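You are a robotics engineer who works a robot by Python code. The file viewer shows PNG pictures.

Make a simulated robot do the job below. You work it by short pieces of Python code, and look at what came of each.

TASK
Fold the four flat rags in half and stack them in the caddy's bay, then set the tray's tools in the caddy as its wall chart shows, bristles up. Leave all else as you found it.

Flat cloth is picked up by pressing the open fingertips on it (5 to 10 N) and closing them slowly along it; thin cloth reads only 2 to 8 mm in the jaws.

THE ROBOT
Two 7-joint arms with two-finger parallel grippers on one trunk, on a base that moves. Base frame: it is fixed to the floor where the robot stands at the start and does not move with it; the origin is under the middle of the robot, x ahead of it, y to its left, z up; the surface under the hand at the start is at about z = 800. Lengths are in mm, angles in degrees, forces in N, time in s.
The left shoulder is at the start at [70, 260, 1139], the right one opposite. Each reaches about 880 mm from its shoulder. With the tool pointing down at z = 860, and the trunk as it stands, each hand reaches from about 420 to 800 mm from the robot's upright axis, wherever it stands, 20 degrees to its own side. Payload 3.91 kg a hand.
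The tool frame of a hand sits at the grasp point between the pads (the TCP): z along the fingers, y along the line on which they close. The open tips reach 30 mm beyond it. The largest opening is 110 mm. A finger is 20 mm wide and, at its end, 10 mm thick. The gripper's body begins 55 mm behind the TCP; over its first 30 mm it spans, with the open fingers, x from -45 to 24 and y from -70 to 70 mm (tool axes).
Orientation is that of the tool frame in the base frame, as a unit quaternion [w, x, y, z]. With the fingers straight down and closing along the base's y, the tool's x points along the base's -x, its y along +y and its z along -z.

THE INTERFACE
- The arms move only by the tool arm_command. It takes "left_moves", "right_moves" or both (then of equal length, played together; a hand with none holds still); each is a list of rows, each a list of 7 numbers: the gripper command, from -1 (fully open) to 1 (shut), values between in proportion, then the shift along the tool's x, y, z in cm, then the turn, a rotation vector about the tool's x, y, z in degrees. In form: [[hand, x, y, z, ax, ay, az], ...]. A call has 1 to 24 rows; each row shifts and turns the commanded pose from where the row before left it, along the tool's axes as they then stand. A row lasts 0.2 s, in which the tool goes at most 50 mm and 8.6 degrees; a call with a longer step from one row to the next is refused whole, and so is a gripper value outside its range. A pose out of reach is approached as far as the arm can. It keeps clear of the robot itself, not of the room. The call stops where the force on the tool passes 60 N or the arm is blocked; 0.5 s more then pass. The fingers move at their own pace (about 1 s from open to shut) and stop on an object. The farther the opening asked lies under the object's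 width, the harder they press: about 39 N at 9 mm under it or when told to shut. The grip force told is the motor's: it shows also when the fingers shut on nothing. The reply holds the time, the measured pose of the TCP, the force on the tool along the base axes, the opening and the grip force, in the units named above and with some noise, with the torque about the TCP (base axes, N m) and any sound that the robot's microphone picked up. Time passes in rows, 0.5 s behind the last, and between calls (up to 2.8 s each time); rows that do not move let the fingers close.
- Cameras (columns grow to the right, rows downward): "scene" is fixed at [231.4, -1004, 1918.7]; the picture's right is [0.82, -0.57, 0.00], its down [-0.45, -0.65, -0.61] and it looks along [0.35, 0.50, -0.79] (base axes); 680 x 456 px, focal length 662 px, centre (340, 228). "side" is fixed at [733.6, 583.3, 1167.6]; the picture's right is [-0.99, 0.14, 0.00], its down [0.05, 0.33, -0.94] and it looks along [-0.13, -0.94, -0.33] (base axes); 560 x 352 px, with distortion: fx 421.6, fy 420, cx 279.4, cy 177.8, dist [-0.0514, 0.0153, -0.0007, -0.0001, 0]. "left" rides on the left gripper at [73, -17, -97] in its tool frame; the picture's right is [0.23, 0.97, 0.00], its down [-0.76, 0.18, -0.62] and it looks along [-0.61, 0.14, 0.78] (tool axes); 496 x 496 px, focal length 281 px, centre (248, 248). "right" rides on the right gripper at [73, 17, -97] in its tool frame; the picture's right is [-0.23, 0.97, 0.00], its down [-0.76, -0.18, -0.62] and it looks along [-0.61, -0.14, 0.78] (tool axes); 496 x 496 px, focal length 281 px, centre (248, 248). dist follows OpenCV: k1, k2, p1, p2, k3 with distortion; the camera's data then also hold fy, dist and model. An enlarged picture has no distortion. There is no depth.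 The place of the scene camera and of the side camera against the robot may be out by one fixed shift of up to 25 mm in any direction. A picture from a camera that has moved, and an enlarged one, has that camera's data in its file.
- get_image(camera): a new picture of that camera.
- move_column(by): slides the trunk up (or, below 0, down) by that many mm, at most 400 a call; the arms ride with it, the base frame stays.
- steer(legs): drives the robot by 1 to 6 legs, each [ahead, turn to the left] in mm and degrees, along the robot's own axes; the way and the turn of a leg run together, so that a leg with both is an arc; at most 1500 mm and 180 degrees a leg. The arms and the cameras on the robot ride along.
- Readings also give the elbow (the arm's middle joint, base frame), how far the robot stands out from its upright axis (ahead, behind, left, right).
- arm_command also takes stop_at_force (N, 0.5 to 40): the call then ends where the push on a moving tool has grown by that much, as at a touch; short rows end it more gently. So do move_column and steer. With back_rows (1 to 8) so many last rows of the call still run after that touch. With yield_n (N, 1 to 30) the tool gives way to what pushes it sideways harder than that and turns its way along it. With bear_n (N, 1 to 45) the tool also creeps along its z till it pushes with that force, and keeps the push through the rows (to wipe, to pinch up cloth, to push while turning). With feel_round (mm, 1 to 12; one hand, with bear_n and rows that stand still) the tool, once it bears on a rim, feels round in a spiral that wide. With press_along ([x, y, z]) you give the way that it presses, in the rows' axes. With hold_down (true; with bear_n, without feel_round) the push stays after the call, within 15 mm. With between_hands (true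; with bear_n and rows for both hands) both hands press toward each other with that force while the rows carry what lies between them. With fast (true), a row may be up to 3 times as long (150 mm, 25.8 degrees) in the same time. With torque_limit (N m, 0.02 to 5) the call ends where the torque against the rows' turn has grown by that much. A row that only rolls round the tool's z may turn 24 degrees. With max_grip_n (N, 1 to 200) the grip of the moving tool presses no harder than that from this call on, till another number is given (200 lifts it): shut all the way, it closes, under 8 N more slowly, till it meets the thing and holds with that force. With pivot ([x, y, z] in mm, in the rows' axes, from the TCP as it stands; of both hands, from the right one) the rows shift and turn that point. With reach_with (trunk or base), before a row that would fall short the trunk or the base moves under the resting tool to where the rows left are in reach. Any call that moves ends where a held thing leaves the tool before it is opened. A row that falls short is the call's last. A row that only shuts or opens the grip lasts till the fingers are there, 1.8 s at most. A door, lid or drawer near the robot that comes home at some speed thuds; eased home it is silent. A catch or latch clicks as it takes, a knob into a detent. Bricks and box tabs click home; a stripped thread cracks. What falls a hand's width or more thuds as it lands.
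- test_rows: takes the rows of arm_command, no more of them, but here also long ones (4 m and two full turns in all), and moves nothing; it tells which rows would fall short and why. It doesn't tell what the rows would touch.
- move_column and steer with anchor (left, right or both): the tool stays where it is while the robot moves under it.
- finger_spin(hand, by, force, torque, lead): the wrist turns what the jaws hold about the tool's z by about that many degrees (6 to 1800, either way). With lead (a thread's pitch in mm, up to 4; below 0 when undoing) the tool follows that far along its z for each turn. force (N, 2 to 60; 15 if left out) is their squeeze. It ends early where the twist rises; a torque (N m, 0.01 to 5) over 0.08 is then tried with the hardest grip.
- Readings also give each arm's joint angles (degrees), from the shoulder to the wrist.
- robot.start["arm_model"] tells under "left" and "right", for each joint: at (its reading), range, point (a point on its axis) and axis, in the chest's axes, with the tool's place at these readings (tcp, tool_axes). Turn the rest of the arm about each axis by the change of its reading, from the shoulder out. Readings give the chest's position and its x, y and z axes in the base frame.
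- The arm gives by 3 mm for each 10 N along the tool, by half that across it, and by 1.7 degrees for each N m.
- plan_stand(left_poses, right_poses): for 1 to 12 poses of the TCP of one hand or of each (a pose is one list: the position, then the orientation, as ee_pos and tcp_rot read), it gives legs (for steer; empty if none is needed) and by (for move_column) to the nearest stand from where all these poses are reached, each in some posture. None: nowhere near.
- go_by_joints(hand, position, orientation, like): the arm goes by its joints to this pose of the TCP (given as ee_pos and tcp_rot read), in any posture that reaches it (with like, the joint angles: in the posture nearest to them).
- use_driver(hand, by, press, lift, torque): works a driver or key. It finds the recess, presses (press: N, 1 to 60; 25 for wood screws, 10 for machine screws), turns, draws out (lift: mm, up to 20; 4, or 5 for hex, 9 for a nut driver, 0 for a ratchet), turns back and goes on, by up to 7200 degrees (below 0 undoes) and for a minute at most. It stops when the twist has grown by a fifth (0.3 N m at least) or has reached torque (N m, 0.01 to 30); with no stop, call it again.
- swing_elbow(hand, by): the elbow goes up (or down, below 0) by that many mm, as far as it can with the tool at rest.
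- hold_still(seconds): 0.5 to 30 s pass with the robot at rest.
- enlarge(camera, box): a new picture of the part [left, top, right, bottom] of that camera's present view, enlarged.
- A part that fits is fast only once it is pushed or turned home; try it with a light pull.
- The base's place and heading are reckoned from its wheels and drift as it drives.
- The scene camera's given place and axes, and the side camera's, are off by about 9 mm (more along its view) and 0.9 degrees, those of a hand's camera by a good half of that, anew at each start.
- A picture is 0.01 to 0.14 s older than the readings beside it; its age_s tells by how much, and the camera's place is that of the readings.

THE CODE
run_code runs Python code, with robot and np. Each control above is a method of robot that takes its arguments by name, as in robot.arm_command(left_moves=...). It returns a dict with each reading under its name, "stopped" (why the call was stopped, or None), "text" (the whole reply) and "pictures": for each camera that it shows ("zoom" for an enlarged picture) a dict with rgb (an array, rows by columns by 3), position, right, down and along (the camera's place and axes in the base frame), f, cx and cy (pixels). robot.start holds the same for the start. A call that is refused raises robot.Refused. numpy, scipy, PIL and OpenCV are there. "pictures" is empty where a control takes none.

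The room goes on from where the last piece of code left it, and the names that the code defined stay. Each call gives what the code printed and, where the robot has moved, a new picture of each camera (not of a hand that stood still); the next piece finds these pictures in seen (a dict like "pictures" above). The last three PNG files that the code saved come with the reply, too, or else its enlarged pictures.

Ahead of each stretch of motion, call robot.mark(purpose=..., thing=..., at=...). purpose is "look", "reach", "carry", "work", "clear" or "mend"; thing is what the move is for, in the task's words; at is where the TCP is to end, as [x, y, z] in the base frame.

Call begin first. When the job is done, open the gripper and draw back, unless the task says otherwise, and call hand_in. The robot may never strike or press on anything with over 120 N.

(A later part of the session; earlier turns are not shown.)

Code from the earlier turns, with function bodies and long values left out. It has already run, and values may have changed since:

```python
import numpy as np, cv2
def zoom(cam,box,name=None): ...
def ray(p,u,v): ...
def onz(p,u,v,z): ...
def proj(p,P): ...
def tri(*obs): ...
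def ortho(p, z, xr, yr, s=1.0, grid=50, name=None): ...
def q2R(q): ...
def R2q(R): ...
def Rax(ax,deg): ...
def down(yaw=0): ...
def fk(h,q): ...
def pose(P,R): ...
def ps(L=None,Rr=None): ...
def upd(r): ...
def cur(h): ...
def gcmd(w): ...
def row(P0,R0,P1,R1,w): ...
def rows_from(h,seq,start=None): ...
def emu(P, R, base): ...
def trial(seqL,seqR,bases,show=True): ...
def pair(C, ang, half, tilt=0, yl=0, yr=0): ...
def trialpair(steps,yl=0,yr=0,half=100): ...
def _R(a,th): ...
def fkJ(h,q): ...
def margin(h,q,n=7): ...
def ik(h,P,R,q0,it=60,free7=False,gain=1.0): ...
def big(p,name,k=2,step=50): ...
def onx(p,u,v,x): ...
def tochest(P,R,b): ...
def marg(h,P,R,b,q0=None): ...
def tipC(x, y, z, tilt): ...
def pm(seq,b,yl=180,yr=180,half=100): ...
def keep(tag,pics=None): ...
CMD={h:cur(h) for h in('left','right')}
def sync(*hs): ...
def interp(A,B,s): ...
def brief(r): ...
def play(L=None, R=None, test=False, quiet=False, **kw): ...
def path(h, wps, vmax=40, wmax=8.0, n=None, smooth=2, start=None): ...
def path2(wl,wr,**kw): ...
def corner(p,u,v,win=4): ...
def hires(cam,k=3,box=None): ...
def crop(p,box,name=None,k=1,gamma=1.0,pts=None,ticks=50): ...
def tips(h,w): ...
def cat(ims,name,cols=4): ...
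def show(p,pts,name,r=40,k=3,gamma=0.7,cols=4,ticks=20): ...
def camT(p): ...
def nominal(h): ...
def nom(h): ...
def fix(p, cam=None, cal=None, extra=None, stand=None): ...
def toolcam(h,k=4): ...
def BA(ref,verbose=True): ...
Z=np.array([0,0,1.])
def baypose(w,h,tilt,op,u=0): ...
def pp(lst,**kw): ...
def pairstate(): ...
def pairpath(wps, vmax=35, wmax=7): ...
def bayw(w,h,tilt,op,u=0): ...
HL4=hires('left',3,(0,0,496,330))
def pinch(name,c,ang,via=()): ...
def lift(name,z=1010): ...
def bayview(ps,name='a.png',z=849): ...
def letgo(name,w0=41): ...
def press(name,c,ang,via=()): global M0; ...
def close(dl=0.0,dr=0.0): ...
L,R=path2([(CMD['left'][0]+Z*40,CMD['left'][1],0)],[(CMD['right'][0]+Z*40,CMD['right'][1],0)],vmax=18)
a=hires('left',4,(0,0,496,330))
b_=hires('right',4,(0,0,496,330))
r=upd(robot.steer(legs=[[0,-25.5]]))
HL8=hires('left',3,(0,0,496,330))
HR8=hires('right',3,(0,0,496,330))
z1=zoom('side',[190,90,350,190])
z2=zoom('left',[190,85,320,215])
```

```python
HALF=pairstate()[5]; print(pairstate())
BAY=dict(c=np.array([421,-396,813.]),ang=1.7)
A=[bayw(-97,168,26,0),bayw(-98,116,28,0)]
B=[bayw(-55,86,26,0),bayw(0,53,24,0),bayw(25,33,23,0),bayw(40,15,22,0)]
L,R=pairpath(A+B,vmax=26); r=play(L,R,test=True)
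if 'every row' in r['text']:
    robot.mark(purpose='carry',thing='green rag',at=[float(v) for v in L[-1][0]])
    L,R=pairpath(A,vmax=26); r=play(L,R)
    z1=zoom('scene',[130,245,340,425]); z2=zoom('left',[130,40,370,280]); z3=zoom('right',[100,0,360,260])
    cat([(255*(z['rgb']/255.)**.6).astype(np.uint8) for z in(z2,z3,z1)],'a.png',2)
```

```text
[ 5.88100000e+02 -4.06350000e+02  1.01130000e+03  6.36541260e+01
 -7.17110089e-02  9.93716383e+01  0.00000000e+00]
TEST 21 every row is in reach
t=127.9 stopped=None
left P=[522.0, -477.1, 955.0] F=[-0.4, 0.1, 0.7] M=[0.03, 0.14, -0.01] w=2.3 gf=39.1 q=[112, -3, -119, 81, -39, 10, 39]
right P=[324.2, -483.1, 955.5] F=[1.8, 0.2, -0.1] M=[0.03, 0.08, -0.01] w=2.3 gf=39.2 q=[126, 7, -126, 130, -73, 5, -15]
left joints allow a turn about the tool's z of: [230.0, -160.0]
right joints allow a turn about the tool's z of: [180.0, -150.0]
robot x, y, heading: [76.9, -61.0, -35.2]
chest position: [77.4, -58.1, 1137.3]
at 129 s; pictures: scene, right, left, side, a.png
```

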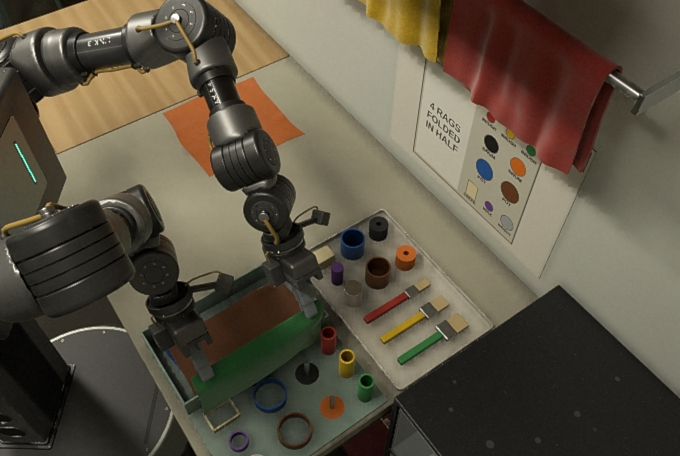

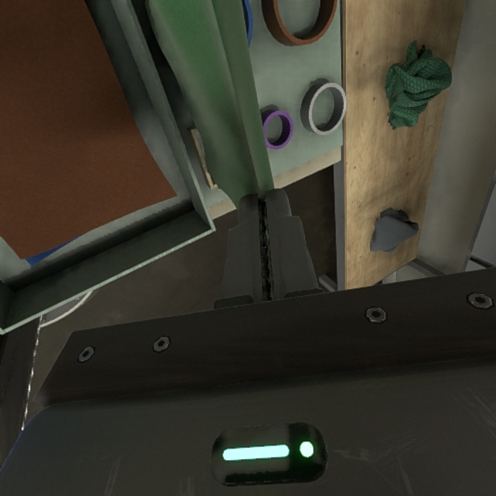

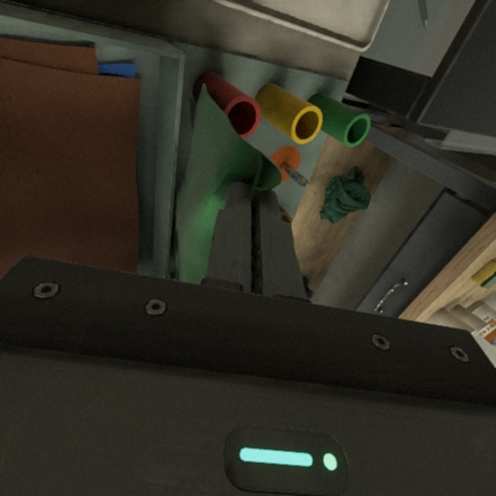

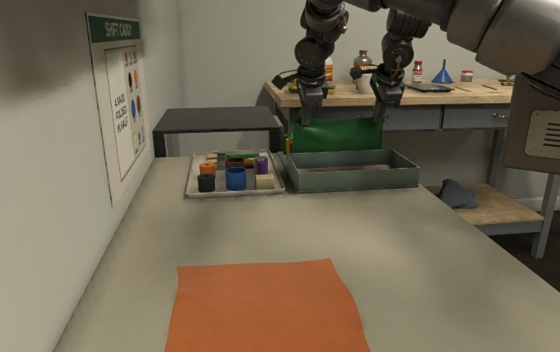

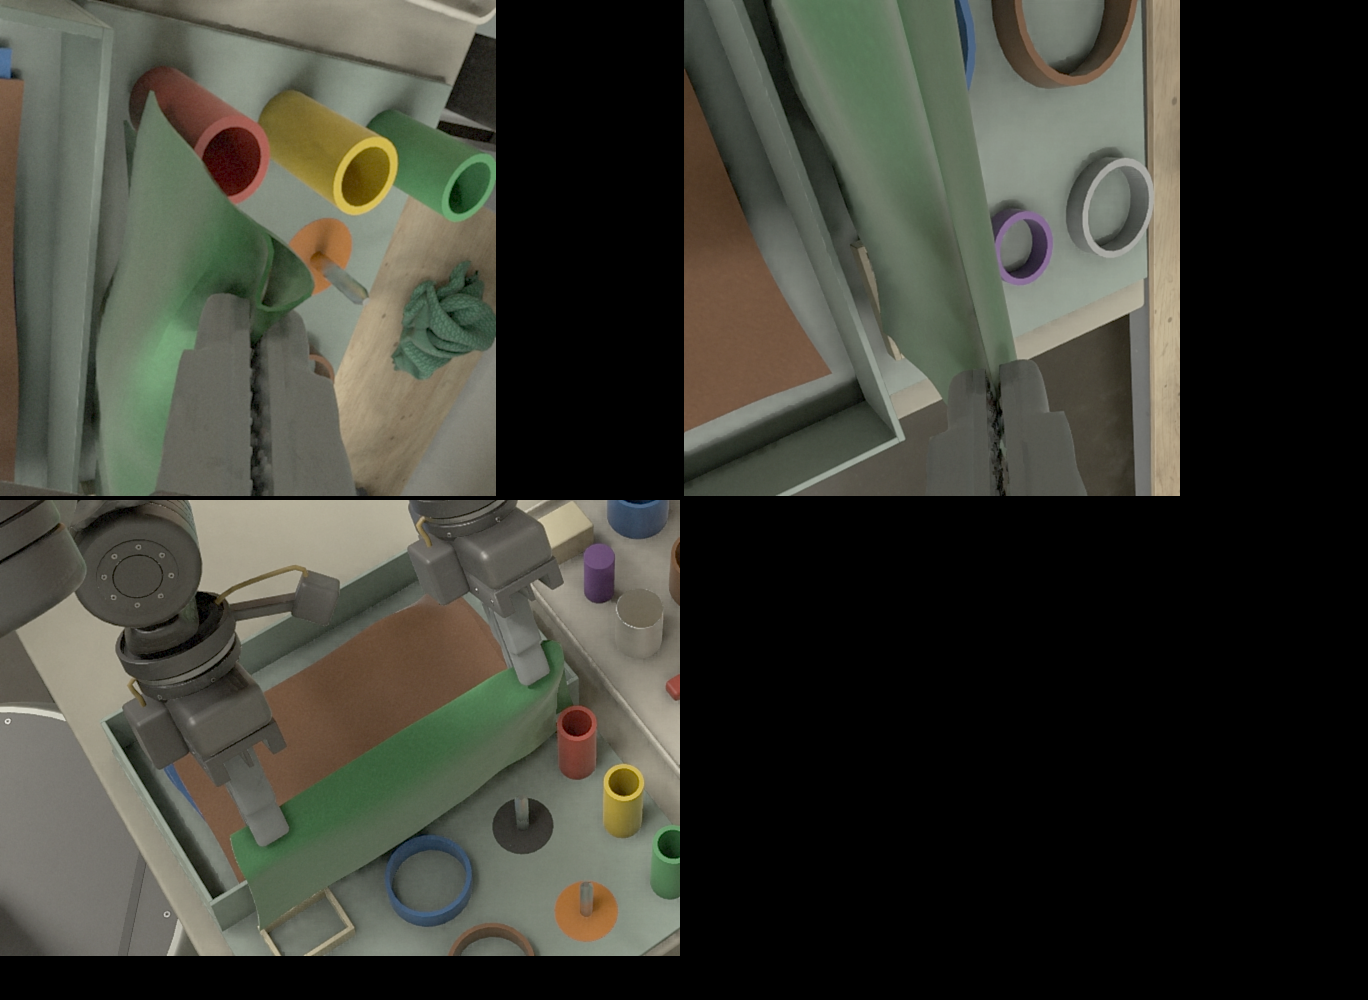

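```python
L,R=pairpath(B,vmax=13); r=play(L,R)
keep('laid3'); a=hires('left',3,(120,0,496,330)); b_=hires('right',3,(120,0,496,330))
bayview([a,b_],'a.png',816)
z1=zoom('scene',[145,260,335,410]); z2=zoom('left',[200,100,440,340])
cat([(255*(z['rgb']/255.)**.6).astype(np.uint8) for z in(z1,z2)],'b.png',2)
```

```text
t=132.3 stopped=None
left P=[518.4, -341.7, 855.5] F=[-1.8, -0.2, 0.7] M=[0.0, 0.08, 0.0] w=2.3 gf=39.3 q=[107, 10, -125, 106, -39, -6, 41]
right P=[319.9, -348.2, 856.0] F=[2.4, -0.3, 0.5] M=[0.07, 0.03, 0.03] w=2.3 gf=39.4 q=[113, -13, -122, 130, -70, -1, 8]
left joints allow a turn about the tool's z of: [220.0, -140.0]
right joints allow a turn about the tool's z of: [160.0, -180.0]
robot x, y, heading: [76.9, -61.0, -35.2]
chest position: [77.6, -58.0, 1136.6]
at 132 s; pictures: scene, right, left, side, a.png, b.png
```

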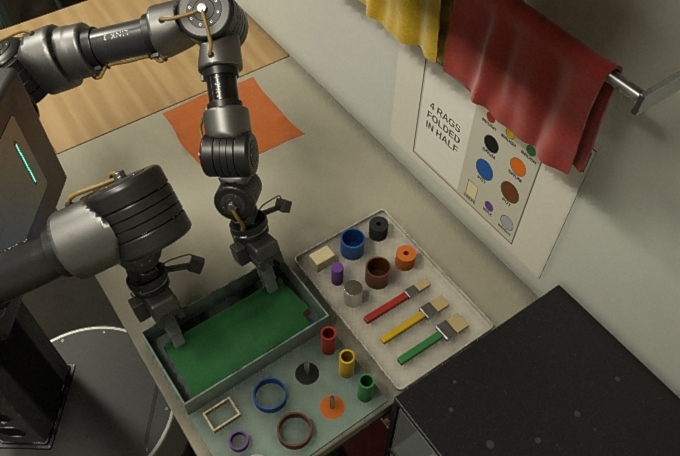

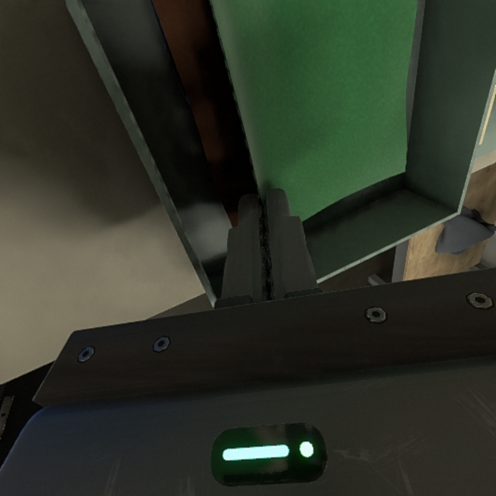

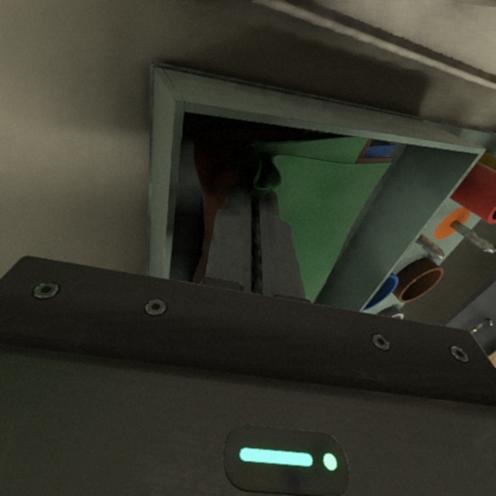

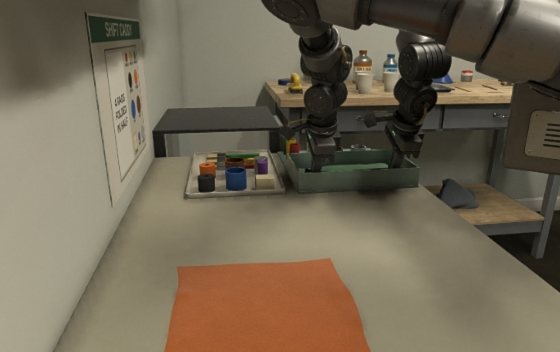

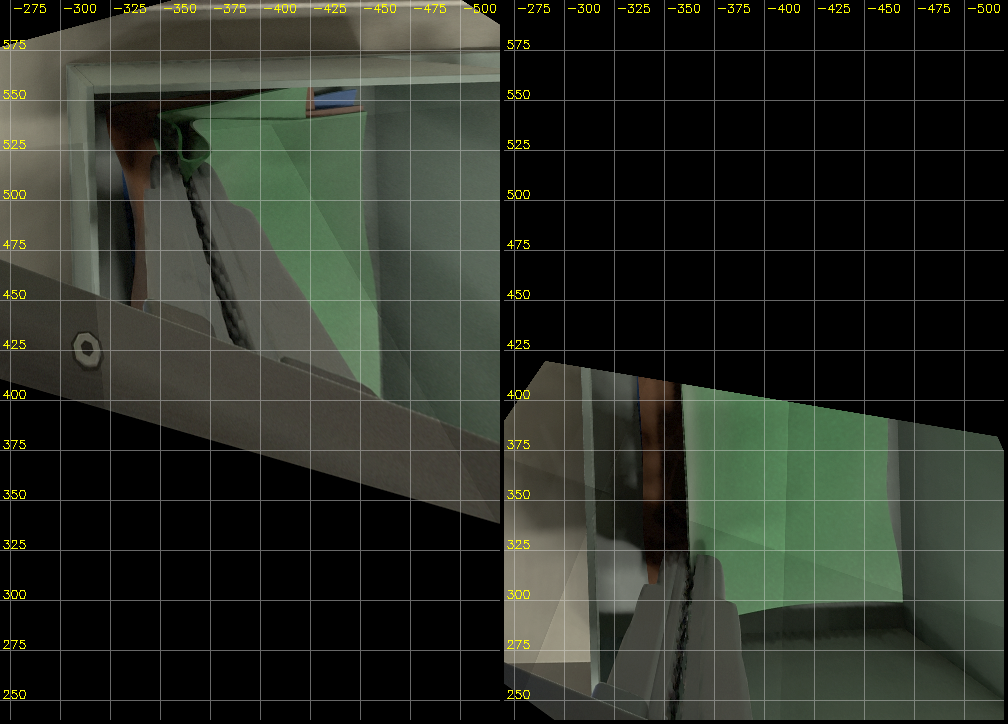

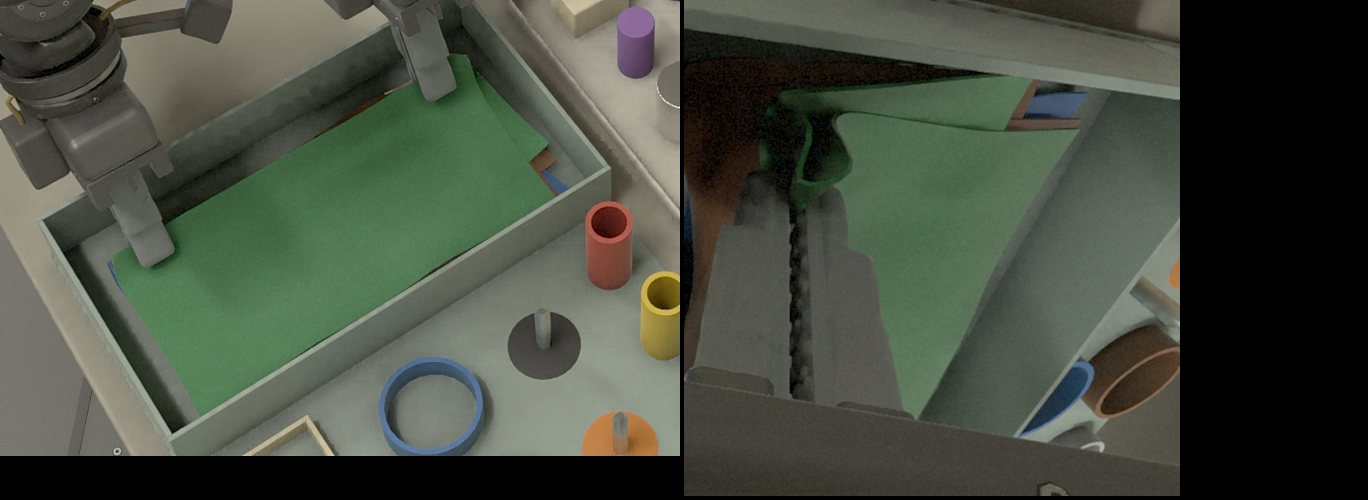

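```python
r=letgo('green rag',42)
keep('done3'); HL9=hires('left',4,(120,0,496,330)); HR9=hires('right',4,(120,0,496,330))
bayview([HL9,HR9],'a.png',817)
z1=zoom('scene',[145,260,335,410]); z2=zoom('side',[295,140,415,195])
cat([(255*(z['rgb']/255.)**.6).astype(np.uint8) for z in(z1,z2)],'b.png',2)
crop(HL9,(750,200,1550,700),'c.png',1.3,0.55,ticks=0);
```

```text
t=135.0 stopped=None
left P=[517.7, -324.6, 961.9] F=[0.3, -0.1, -0.1] M=[0.01, 0.05, -0.03] w=55.6 gf=0.0 q=[121, 8, -120, 105, -49, 15, 46]
right P=[319.4, -331.3, 962.7] F=[0.3, 0.2, 0.2] M=[-0.01, 0.03, 0.0] w=55.6 gf=0.0 q=[126, 0, -108, 134, -65, 15, 2]
left joints allow a turn about the tool's z of: [220.0, -130.0]
right joints allow a turn about the tool's z of: [170.0, -170.0]
robot x, y, heading: [76.9, -61.0, -35.2]
chest position: [77.8, -57.9, 1137.7]
at 135 s; pictures: scene, right, left, side, a.png, b.png, c.png
```

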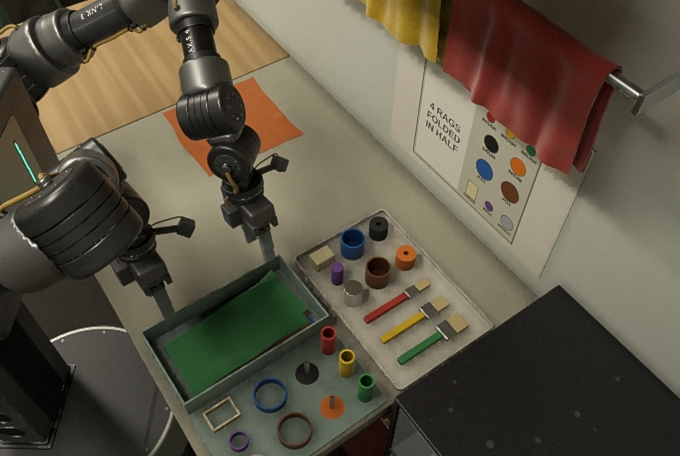

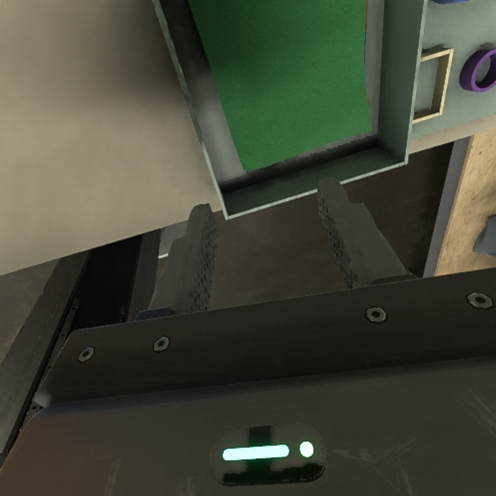

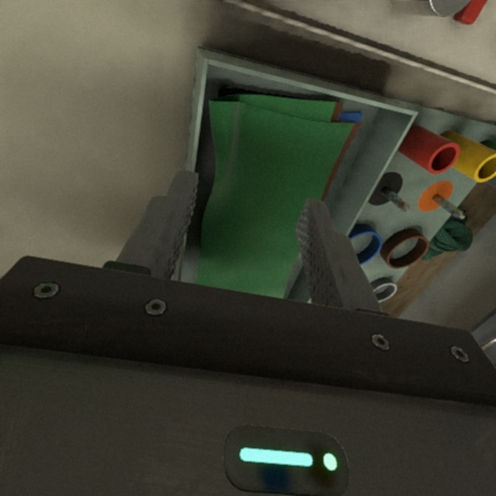

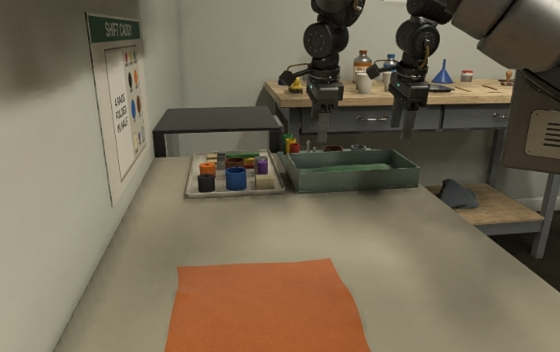

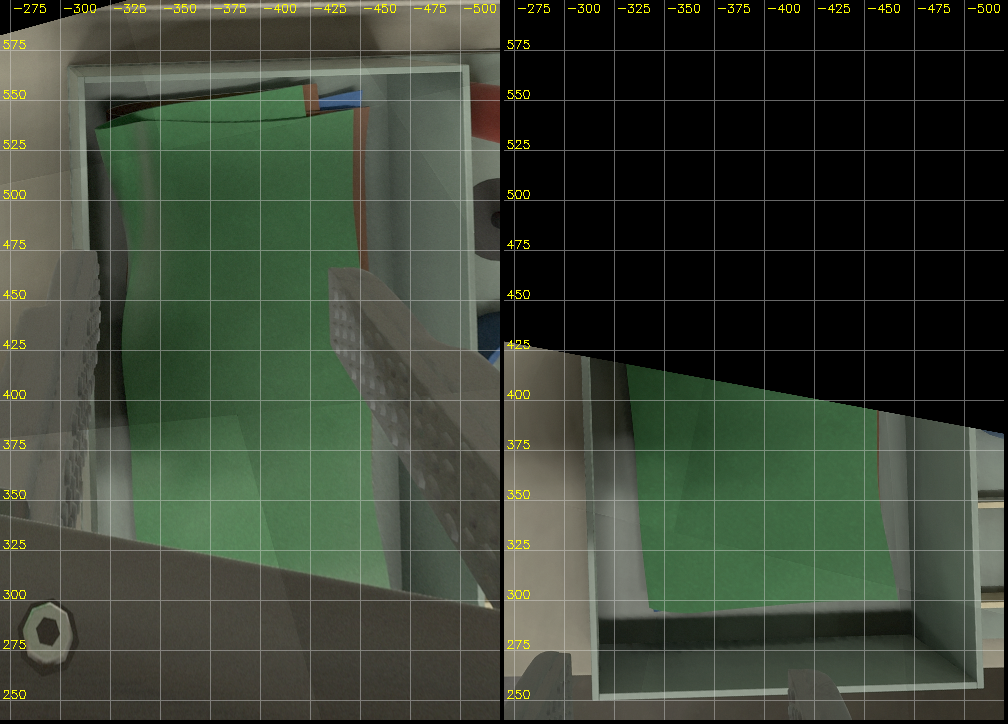

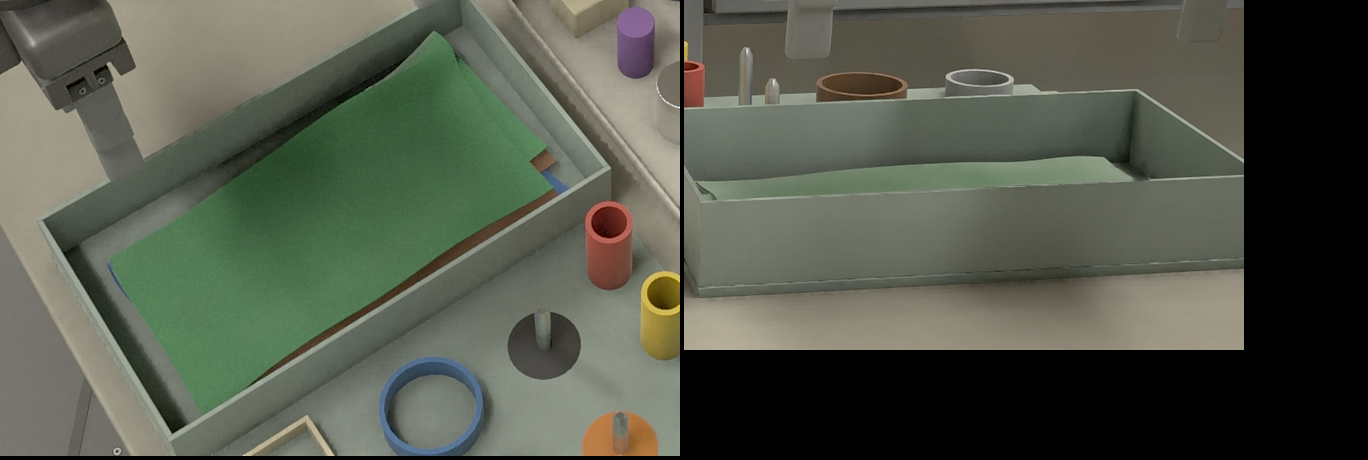

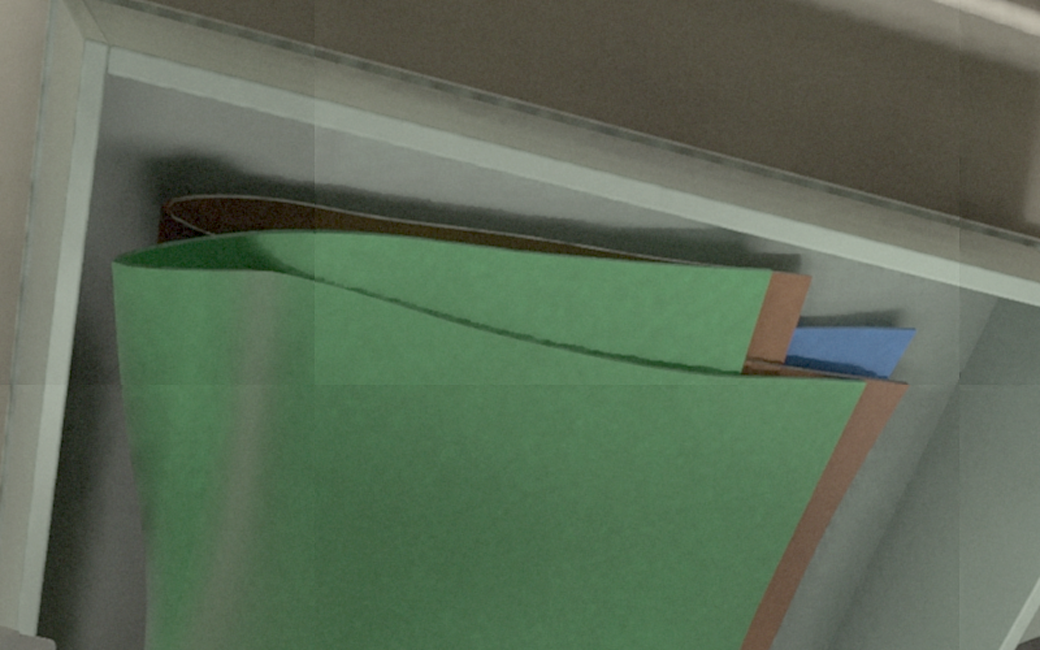

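```python
sync()
robot.mark(purpose='reach',thing='orange rag',at=[684,208,960])
r=upd(robot.steer(legs=[[0,46.5]])); brief(r); sync()
keep('turn6'); HL10=hires('left',3,(0,0,496,330)); HR10=hires('right',3,(0,0,496,330))
a=ortho(fix(HL10),801.5,(520,860),(-60,280),1.8,grid=25); b_=ortho(fix(HR10),801.5,(520,860),(-60,280),1.8,grid=25); c=ortho(fix(HL4),801.5,(520,860),(-60,280),1.8,grid=25)
cat([a,c],'a.png',2)
```

```text
t=137.7 stopped=None
left P=[576.2, 67.9, 961.9] F=[0.2, 0.3, 0.3] M=[-0.05, 0.04, -0.02] w=55.6 gf=0.1 q=[121, 8, -120, 105, -49, 15, 46]
right P=[442.3, -77.6, 962.2] F=[0.6, 0.0, 0.1] M=[0.0, 0.1, -0.02] w=55.6 gf=0.1 q=[126, 0, -108, 134, -65, 15, 2]
robot x, y, heading: [76.0, -57.2, 10.1]
chest position: [77.7, -58.8, 1137.7]
at 138 s; pictures: scene, right, left, side, a.png
```

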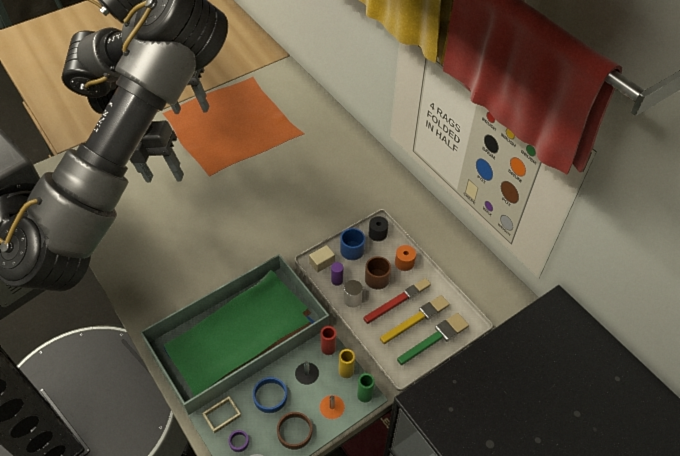

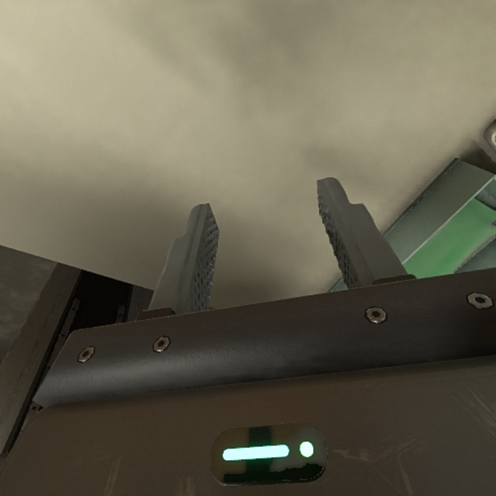

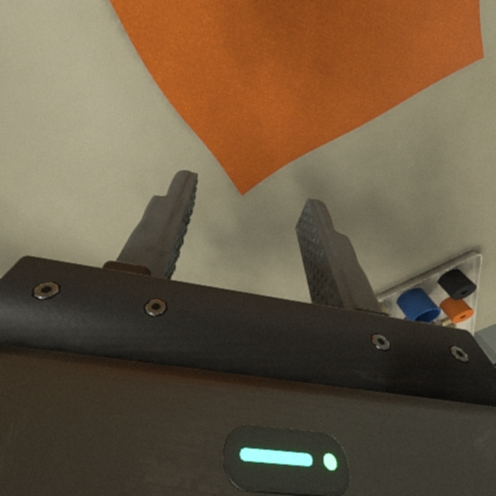

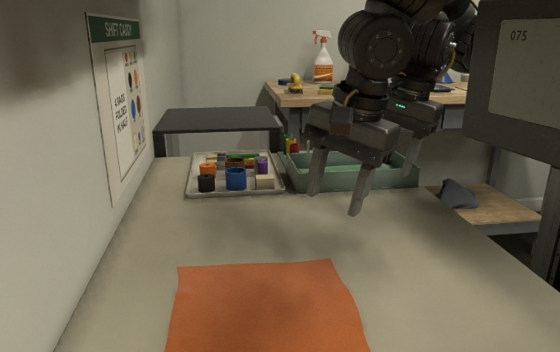

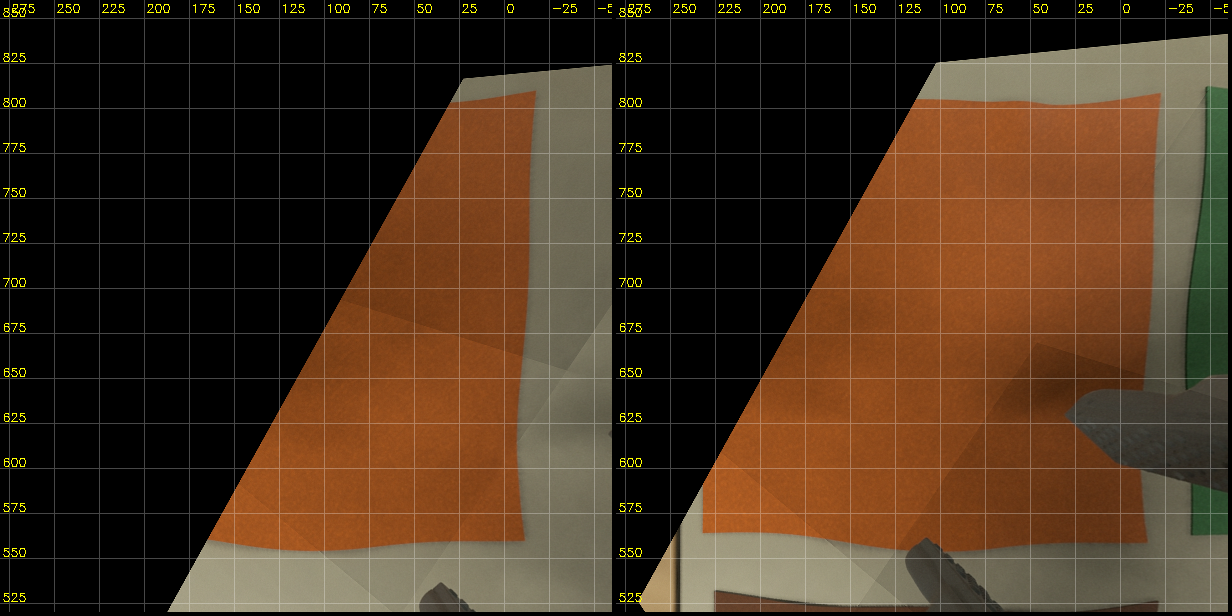

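```python
c=(682.8,111); ang=89.6; OP=44
L,R=pairpath([[655,95,925,76,3,100,OP],[c[0],c[1],875,ang,0,100,OP],[c[0],c[1],836.5,ang,0,100,OP]])
t=play(L,R,test=True)
if 'every row' in t['text']:
    robot.mark(purpose='reach',thing='orange rag',at=[683.5,211,832])
    r=play(L,R)
    robot.mark(purpose='work',thing='orange rag',at=[683.5,211,831])
    r=play([CMD['left']+(OP,)]*5,[CMD['right']+(OP,)]*5,bear_n=7)
    if not r['stopped'] and min(r['left_contact_force'][2],r['right_contact_force'][2])>4:
        ws=[38,32,26,20,14,0,0]
        r=play([CMD['left']+(w,) for w in ws],[CMD['right']+(w,) for w in ws],bear_n=7)
    a=hires('left',3,(0,0,496,330)); b_=hires('right',3,(0,0,496,330))
    cat([ortho(fix(a),801.5,(550,830),(120,270),2.5,grid=25),ortho(fix(b_),801.5,(550,830),(-30,120),2.5,grid=25)],'a.png',2)
```

```text
TEST 12 every row is in reach
t=140.4 stopped=None
left P=[683.7, 211.3, 836.0] F=[0.1, 0.4, 0.2] M=[-0.06, 0.02, -0.01] w=43.7 gf=0.0 q=[100, 6, -127, 62, -62, 25, 48]
right P=[682.4, 11.7, 836.7] F=[-0.1, 0.1, 0.3] M=[-0.02, -0.01, 0.0] w=43.7 gf=0.1 q=[101, -6, -128, 64, -58, 27, -95]
left joints allow a turn about the tool's z of: [230.0, -140.0]
right joints allow a turn about the tool's z of: [280.0, -90.0]
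robot x, y, heading: [76.0, -57.2, 10.0]
chest position: [77.7, -57.8, 1137.7]
t=141.7 stopped=None
left P=[683.4, 210.9, 831.2] F=[0.3, 0.4, 6.6] M=[-0.02, 0.04, -0.01] w=43.7 gf=0.2 q=[99, 6, -127, 62, -61, 25, 48]
right P=[682.4, 11.5, 831.8] F=[0.7, 1.3, 6.9] M=[-0.02, -0.02, -0.01] w=43.7 gf=0.0 q=[101, -6, -129, 63, -57, 27, -95]
left_mean force: [0.53, 0.48, 3.77]
right_mean force: [0.63, 0.61, 3.27]
left joints allow a turn about the tool's z of: [230.0, -140.0]
right joints allow a turn about the tool's z of: [280.0, -90.0]
robot x, y, heading: [76.1, -57.2, 10.0]
chest position: [76.4, -58.1, 1137.8]
t=144.7 stopped=None
left P=[682.8, 210.5, 831.3] F=[0.3, 0.1, 5.9] M=[0.02, 0.02, 0.04] w=2.3 gf=39.3 q=[99, 7, -127, 62, -61, 24, 48]
right P=[681.7, 11.2, 831.8] F=[0.3, -0.3, 8.0] M=[-0.08, 0.02, 0.01] w=2.3 gf=38.7 q=[101, -6, -129, 64, -57, 26, -95]
left_mean force: [-0.03, -0.2, 7.02]
right_mean force: [0.08, 0.44, 6.84]
left joints allow a turn about the tool's z of: [230.0, -140.0]
right joints allow a turn about the tool's z of: [280.0, -90.0]
robot x, y, heading: [76.0, -57.2, 10.0]
chest position: [76.2, -58.3, 1137.7]
at 145 s; pictures: scene, right, left, side, a.png
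```

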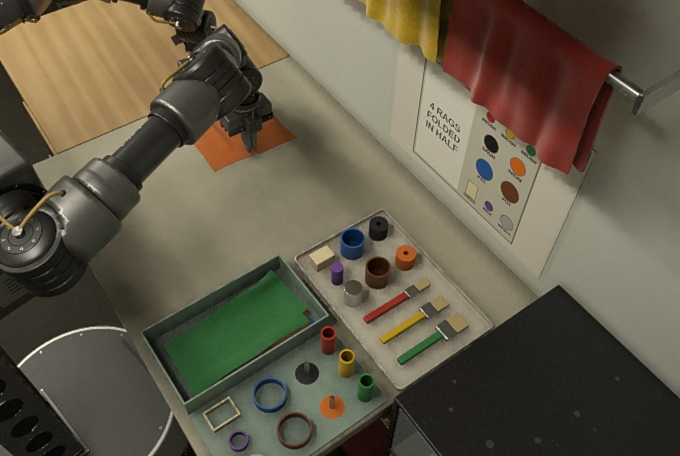

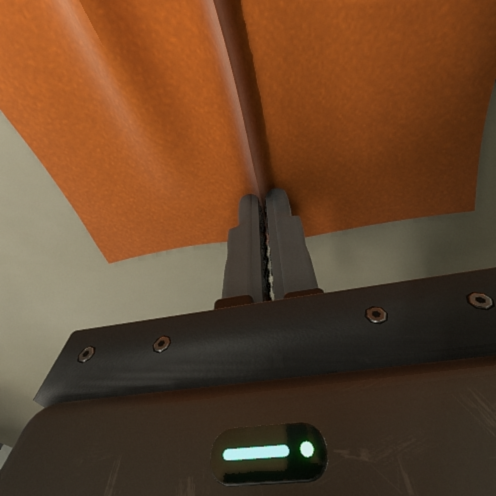

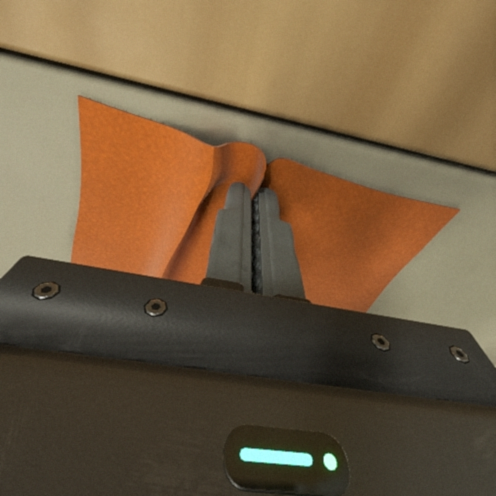

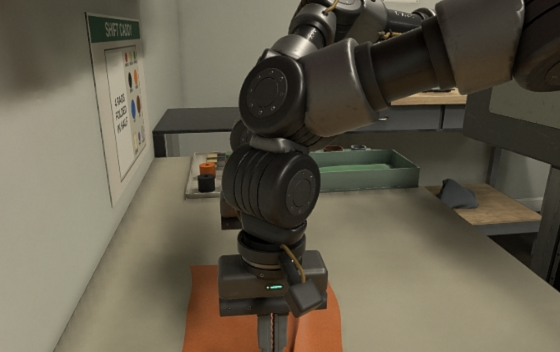

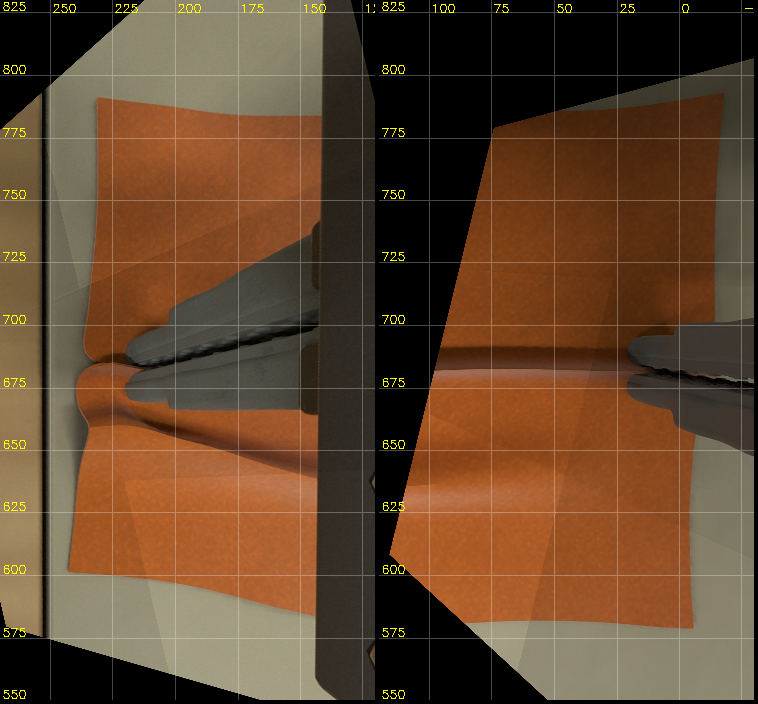

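```python
r=lift('orange rag',1018)
z0=zoom('left',[190,85,320,215]); z00=zoom('side',[200,180,400,352])
robot.mark(purpose='carry',thing='orange rag',at=[690,-300,1015])
r=upd(robot.steer(legs=[[0,-46]])); brief(r); sync()
keep('turn7'); HL11=hires('left',4,(0,0,496,330)); HR11=hires('right',4,(0,0,496,330))
bayview([HL11,HR11],'a.png')
z1=zoom('side',[160,90,350,200]); z2=zoom('left',[190,85,320,215])
cat([(255*(z['rgb']/255.)**.6).astype(np.uint8) for z in(z1,z2,z00,z0)],'b.png',2)
```

```text
t=147.2 stopped=None
left P=[684.3, 210.0, 1014.5] F=[0.2, -0.1, 0.3] M=[-0.05, 0.02, 0.0] w=2.3 gf=38.7 q=[117, 4, -128, 60, -73, 41, 42]
right P=[681.6, 11.9, 1015.1] F=[0.2, 0.2, -0.1] M=[0.0, 0.06, 0.01] w=2.3 gf=38.9 q=[119, -7, -126, 63, -67, 44, -100]
left joints allow a turn about the tool's z of: [230.0, -130.0]
right joints allow a turn about the tool's z of: [280.0, -90.0]
robot x, y, heading: [76.0, -57.2, 10.0]
chest position: [77.6, -57.9, 1137.4]
t=150.8 stopped=None
left P=[695.7, -297.3, 1013.8] F=[0.5, -0.3, 0.0] M=[0.03, 0.09, 0.04] w=2.3 gf=38.9 q=[117, 4, -128, 60, -73, 41, 42]
right P=[554.8, -435.1, 1014.3] F=[0.0, -0.4, 0.1] M=[0.07, -0.01, 0.04] w=2.3 gf=39.1 q=[119, -7, -126, 63, -67, 43, -100]
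robot x, y, heading: [77.1, -62.0, -34.9]
chest position: [78.0, -57.5, 1137.4]
at 151 s; pictures: scene, right, left, side, a.png, b.png
```

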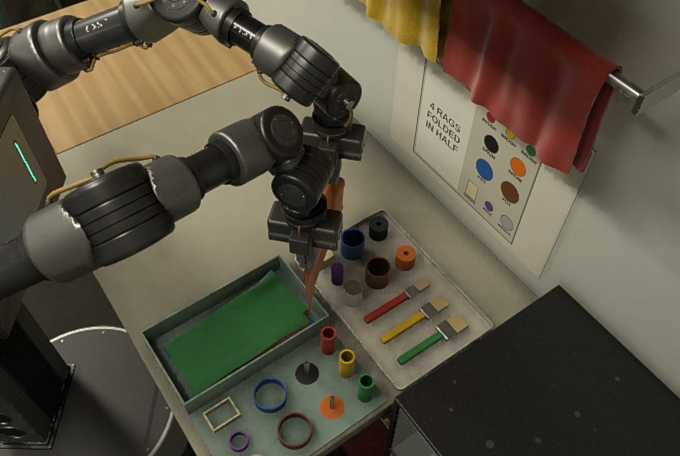

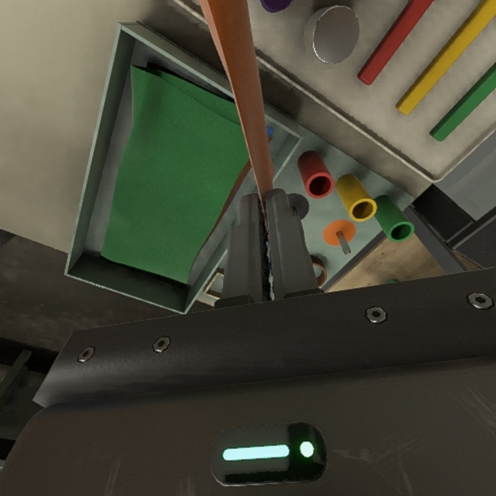

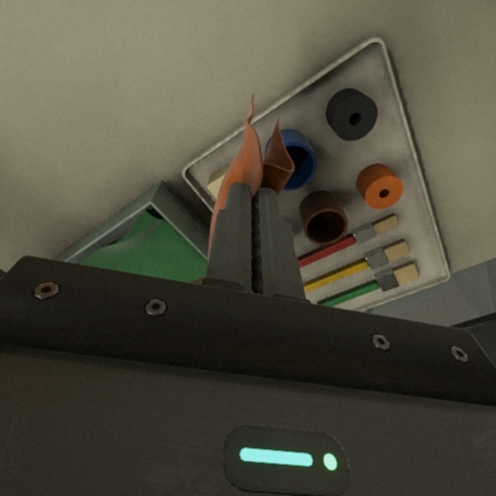

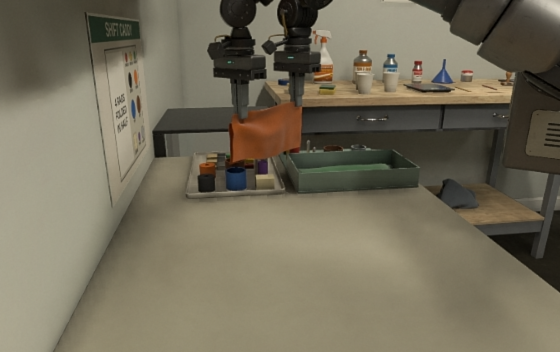

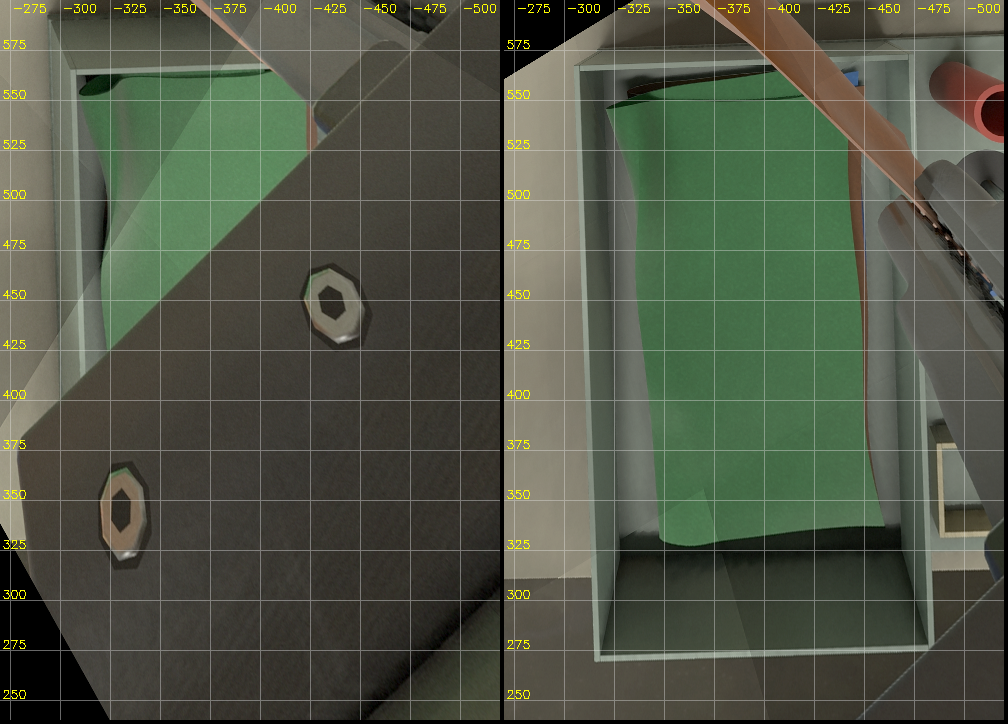

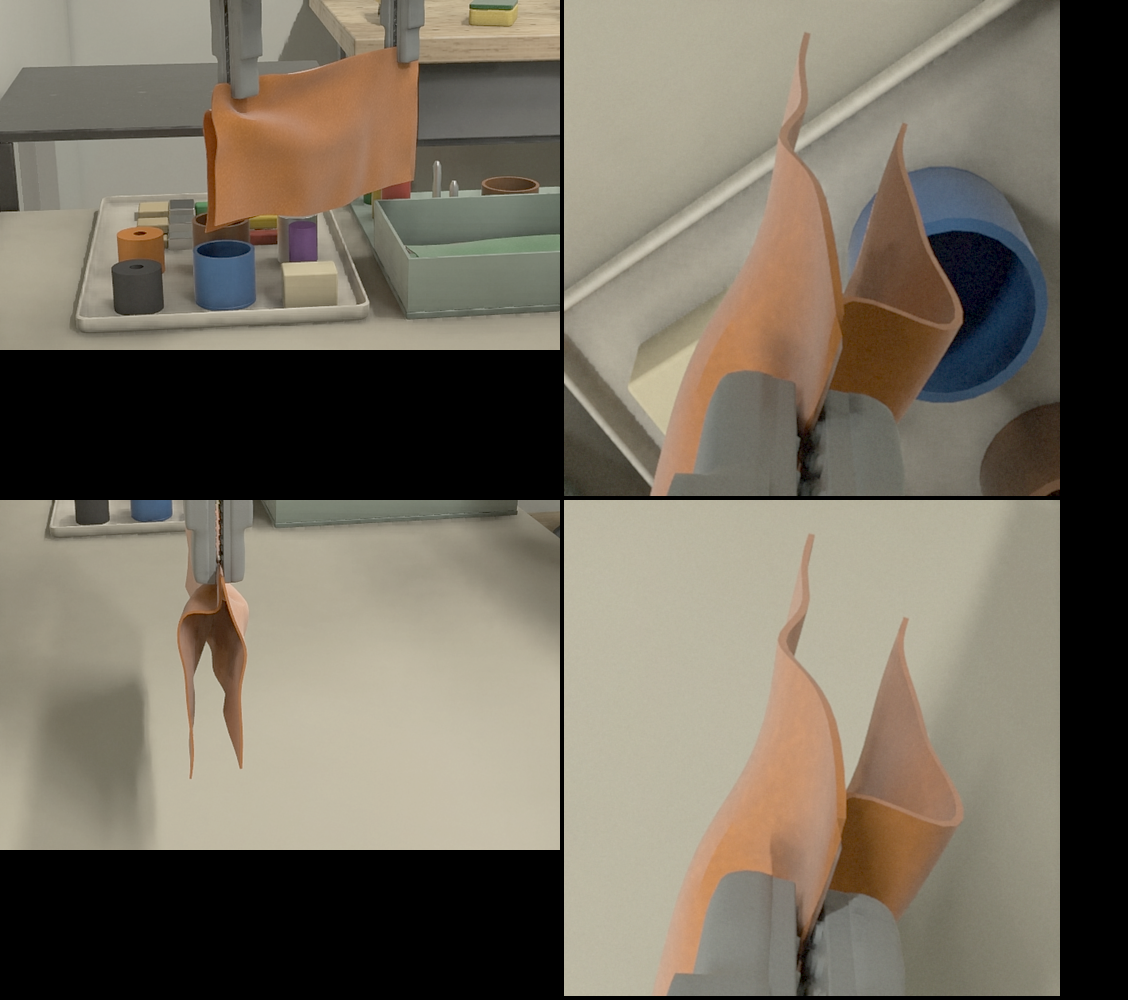

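```python
HALF=pairstate()[5]; print(pairstate())
BAY=dict(c=np.array([421,-395.8,818.]),ang=1.7)
A=[bayw(-97,165,26,0),bayw(-98,111,28,0)]
B=[bayw(-55,82,26,0),bayw(0,50,24,0),bayw(24,31,23,0),bayw(38,16,22,0)]
L,R=pairpath(A+B,vmax=26); r=play(L,R,test=True)
if 'every row' in r['text']:
    robot.mark(purpose='carry',thing='orange rag',at=[float(v) for v in L[-1][0]])
    L,R=pairpath(A,vmax=26); r=play(L,R)
    if not r['stopped']:
        zz=zoom('left',[130,40,370,280])
        L,R=pairpath(B,vmax=13); r=play(L,R)
        keep('laid4'); a=hires('left',3,(120,0,496,330)); b_=hires('right',3,(120,0,496,330))
        bayview([a,b_],'a.png',821)
        z1=zoom('scene',[145,260,335,410]); z2=zoom('left',[200,100,440,340])
        cat([(255*(z['rgb']/255.)**.6).astype(np.uint8) for z in(z1,z2,zz)],'b.png',2)
```

```text
[ 6.25250000e+02 -3.66200000e+02  1.01405000e+03  4.43627212e+01
  5.29978263e-02  9.85417424e+01  0.00000000e+00]
TEST 22 every row is in reach
t=154.8 stopped=None
left P=[521.4, -477.1, 954.8] F=[0.5, -0.3, 0.8] M=[0.1, 0.11, -0.02] w=2.1 gf=38.5 q=[109, -2, -113, 80, -45, 8, 36]
right P=[325.2, -483.0, 955.0] F=[0.8, 0.2, 0.6] M=[0.08, 0.07, 0.0] w=2.3 gf=39.2 q=[126, 7, -125, 131, -74, 4, -14]
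left joints allow a turn about the tool's z of: [230.0, -160.0]
right joints allow a turn about the tool's z of: [180.0, -150.0]
robot x, y, heading: [77.1, -62.0, -34.9]
chest position: [77.6, -58.3, 1136.9]
t=158.6 stopped=None
left P=[517.7, -344.2, 861.9] F=[0.1, -0.1, 0.4] M=[0.01, 0.1, 0.0] w=2.1 gf=39.5 q=[104, 11, -119, 105, -45, -6, 40]
right P=[320.9, -350.0, 861.9] F=[1.3, 0.2, -0.1] M=[-0.01, 0.07, 0.01] w=2.3 gf=38.7 q=[113, -11, -121, 131, -70, -1, 8]
left joints allow a turn about the tool's z of: [220.0, -140.0]
right joints allow a turn about the tool's z of: [160.0, -180.0]
robot x, y, heading: [77.1, -62.0, -34.9]
chest position: [77.5, -58.4, 1137.6]
at 159 s; pictures: scene, right, left, side, a.png, b.png
```

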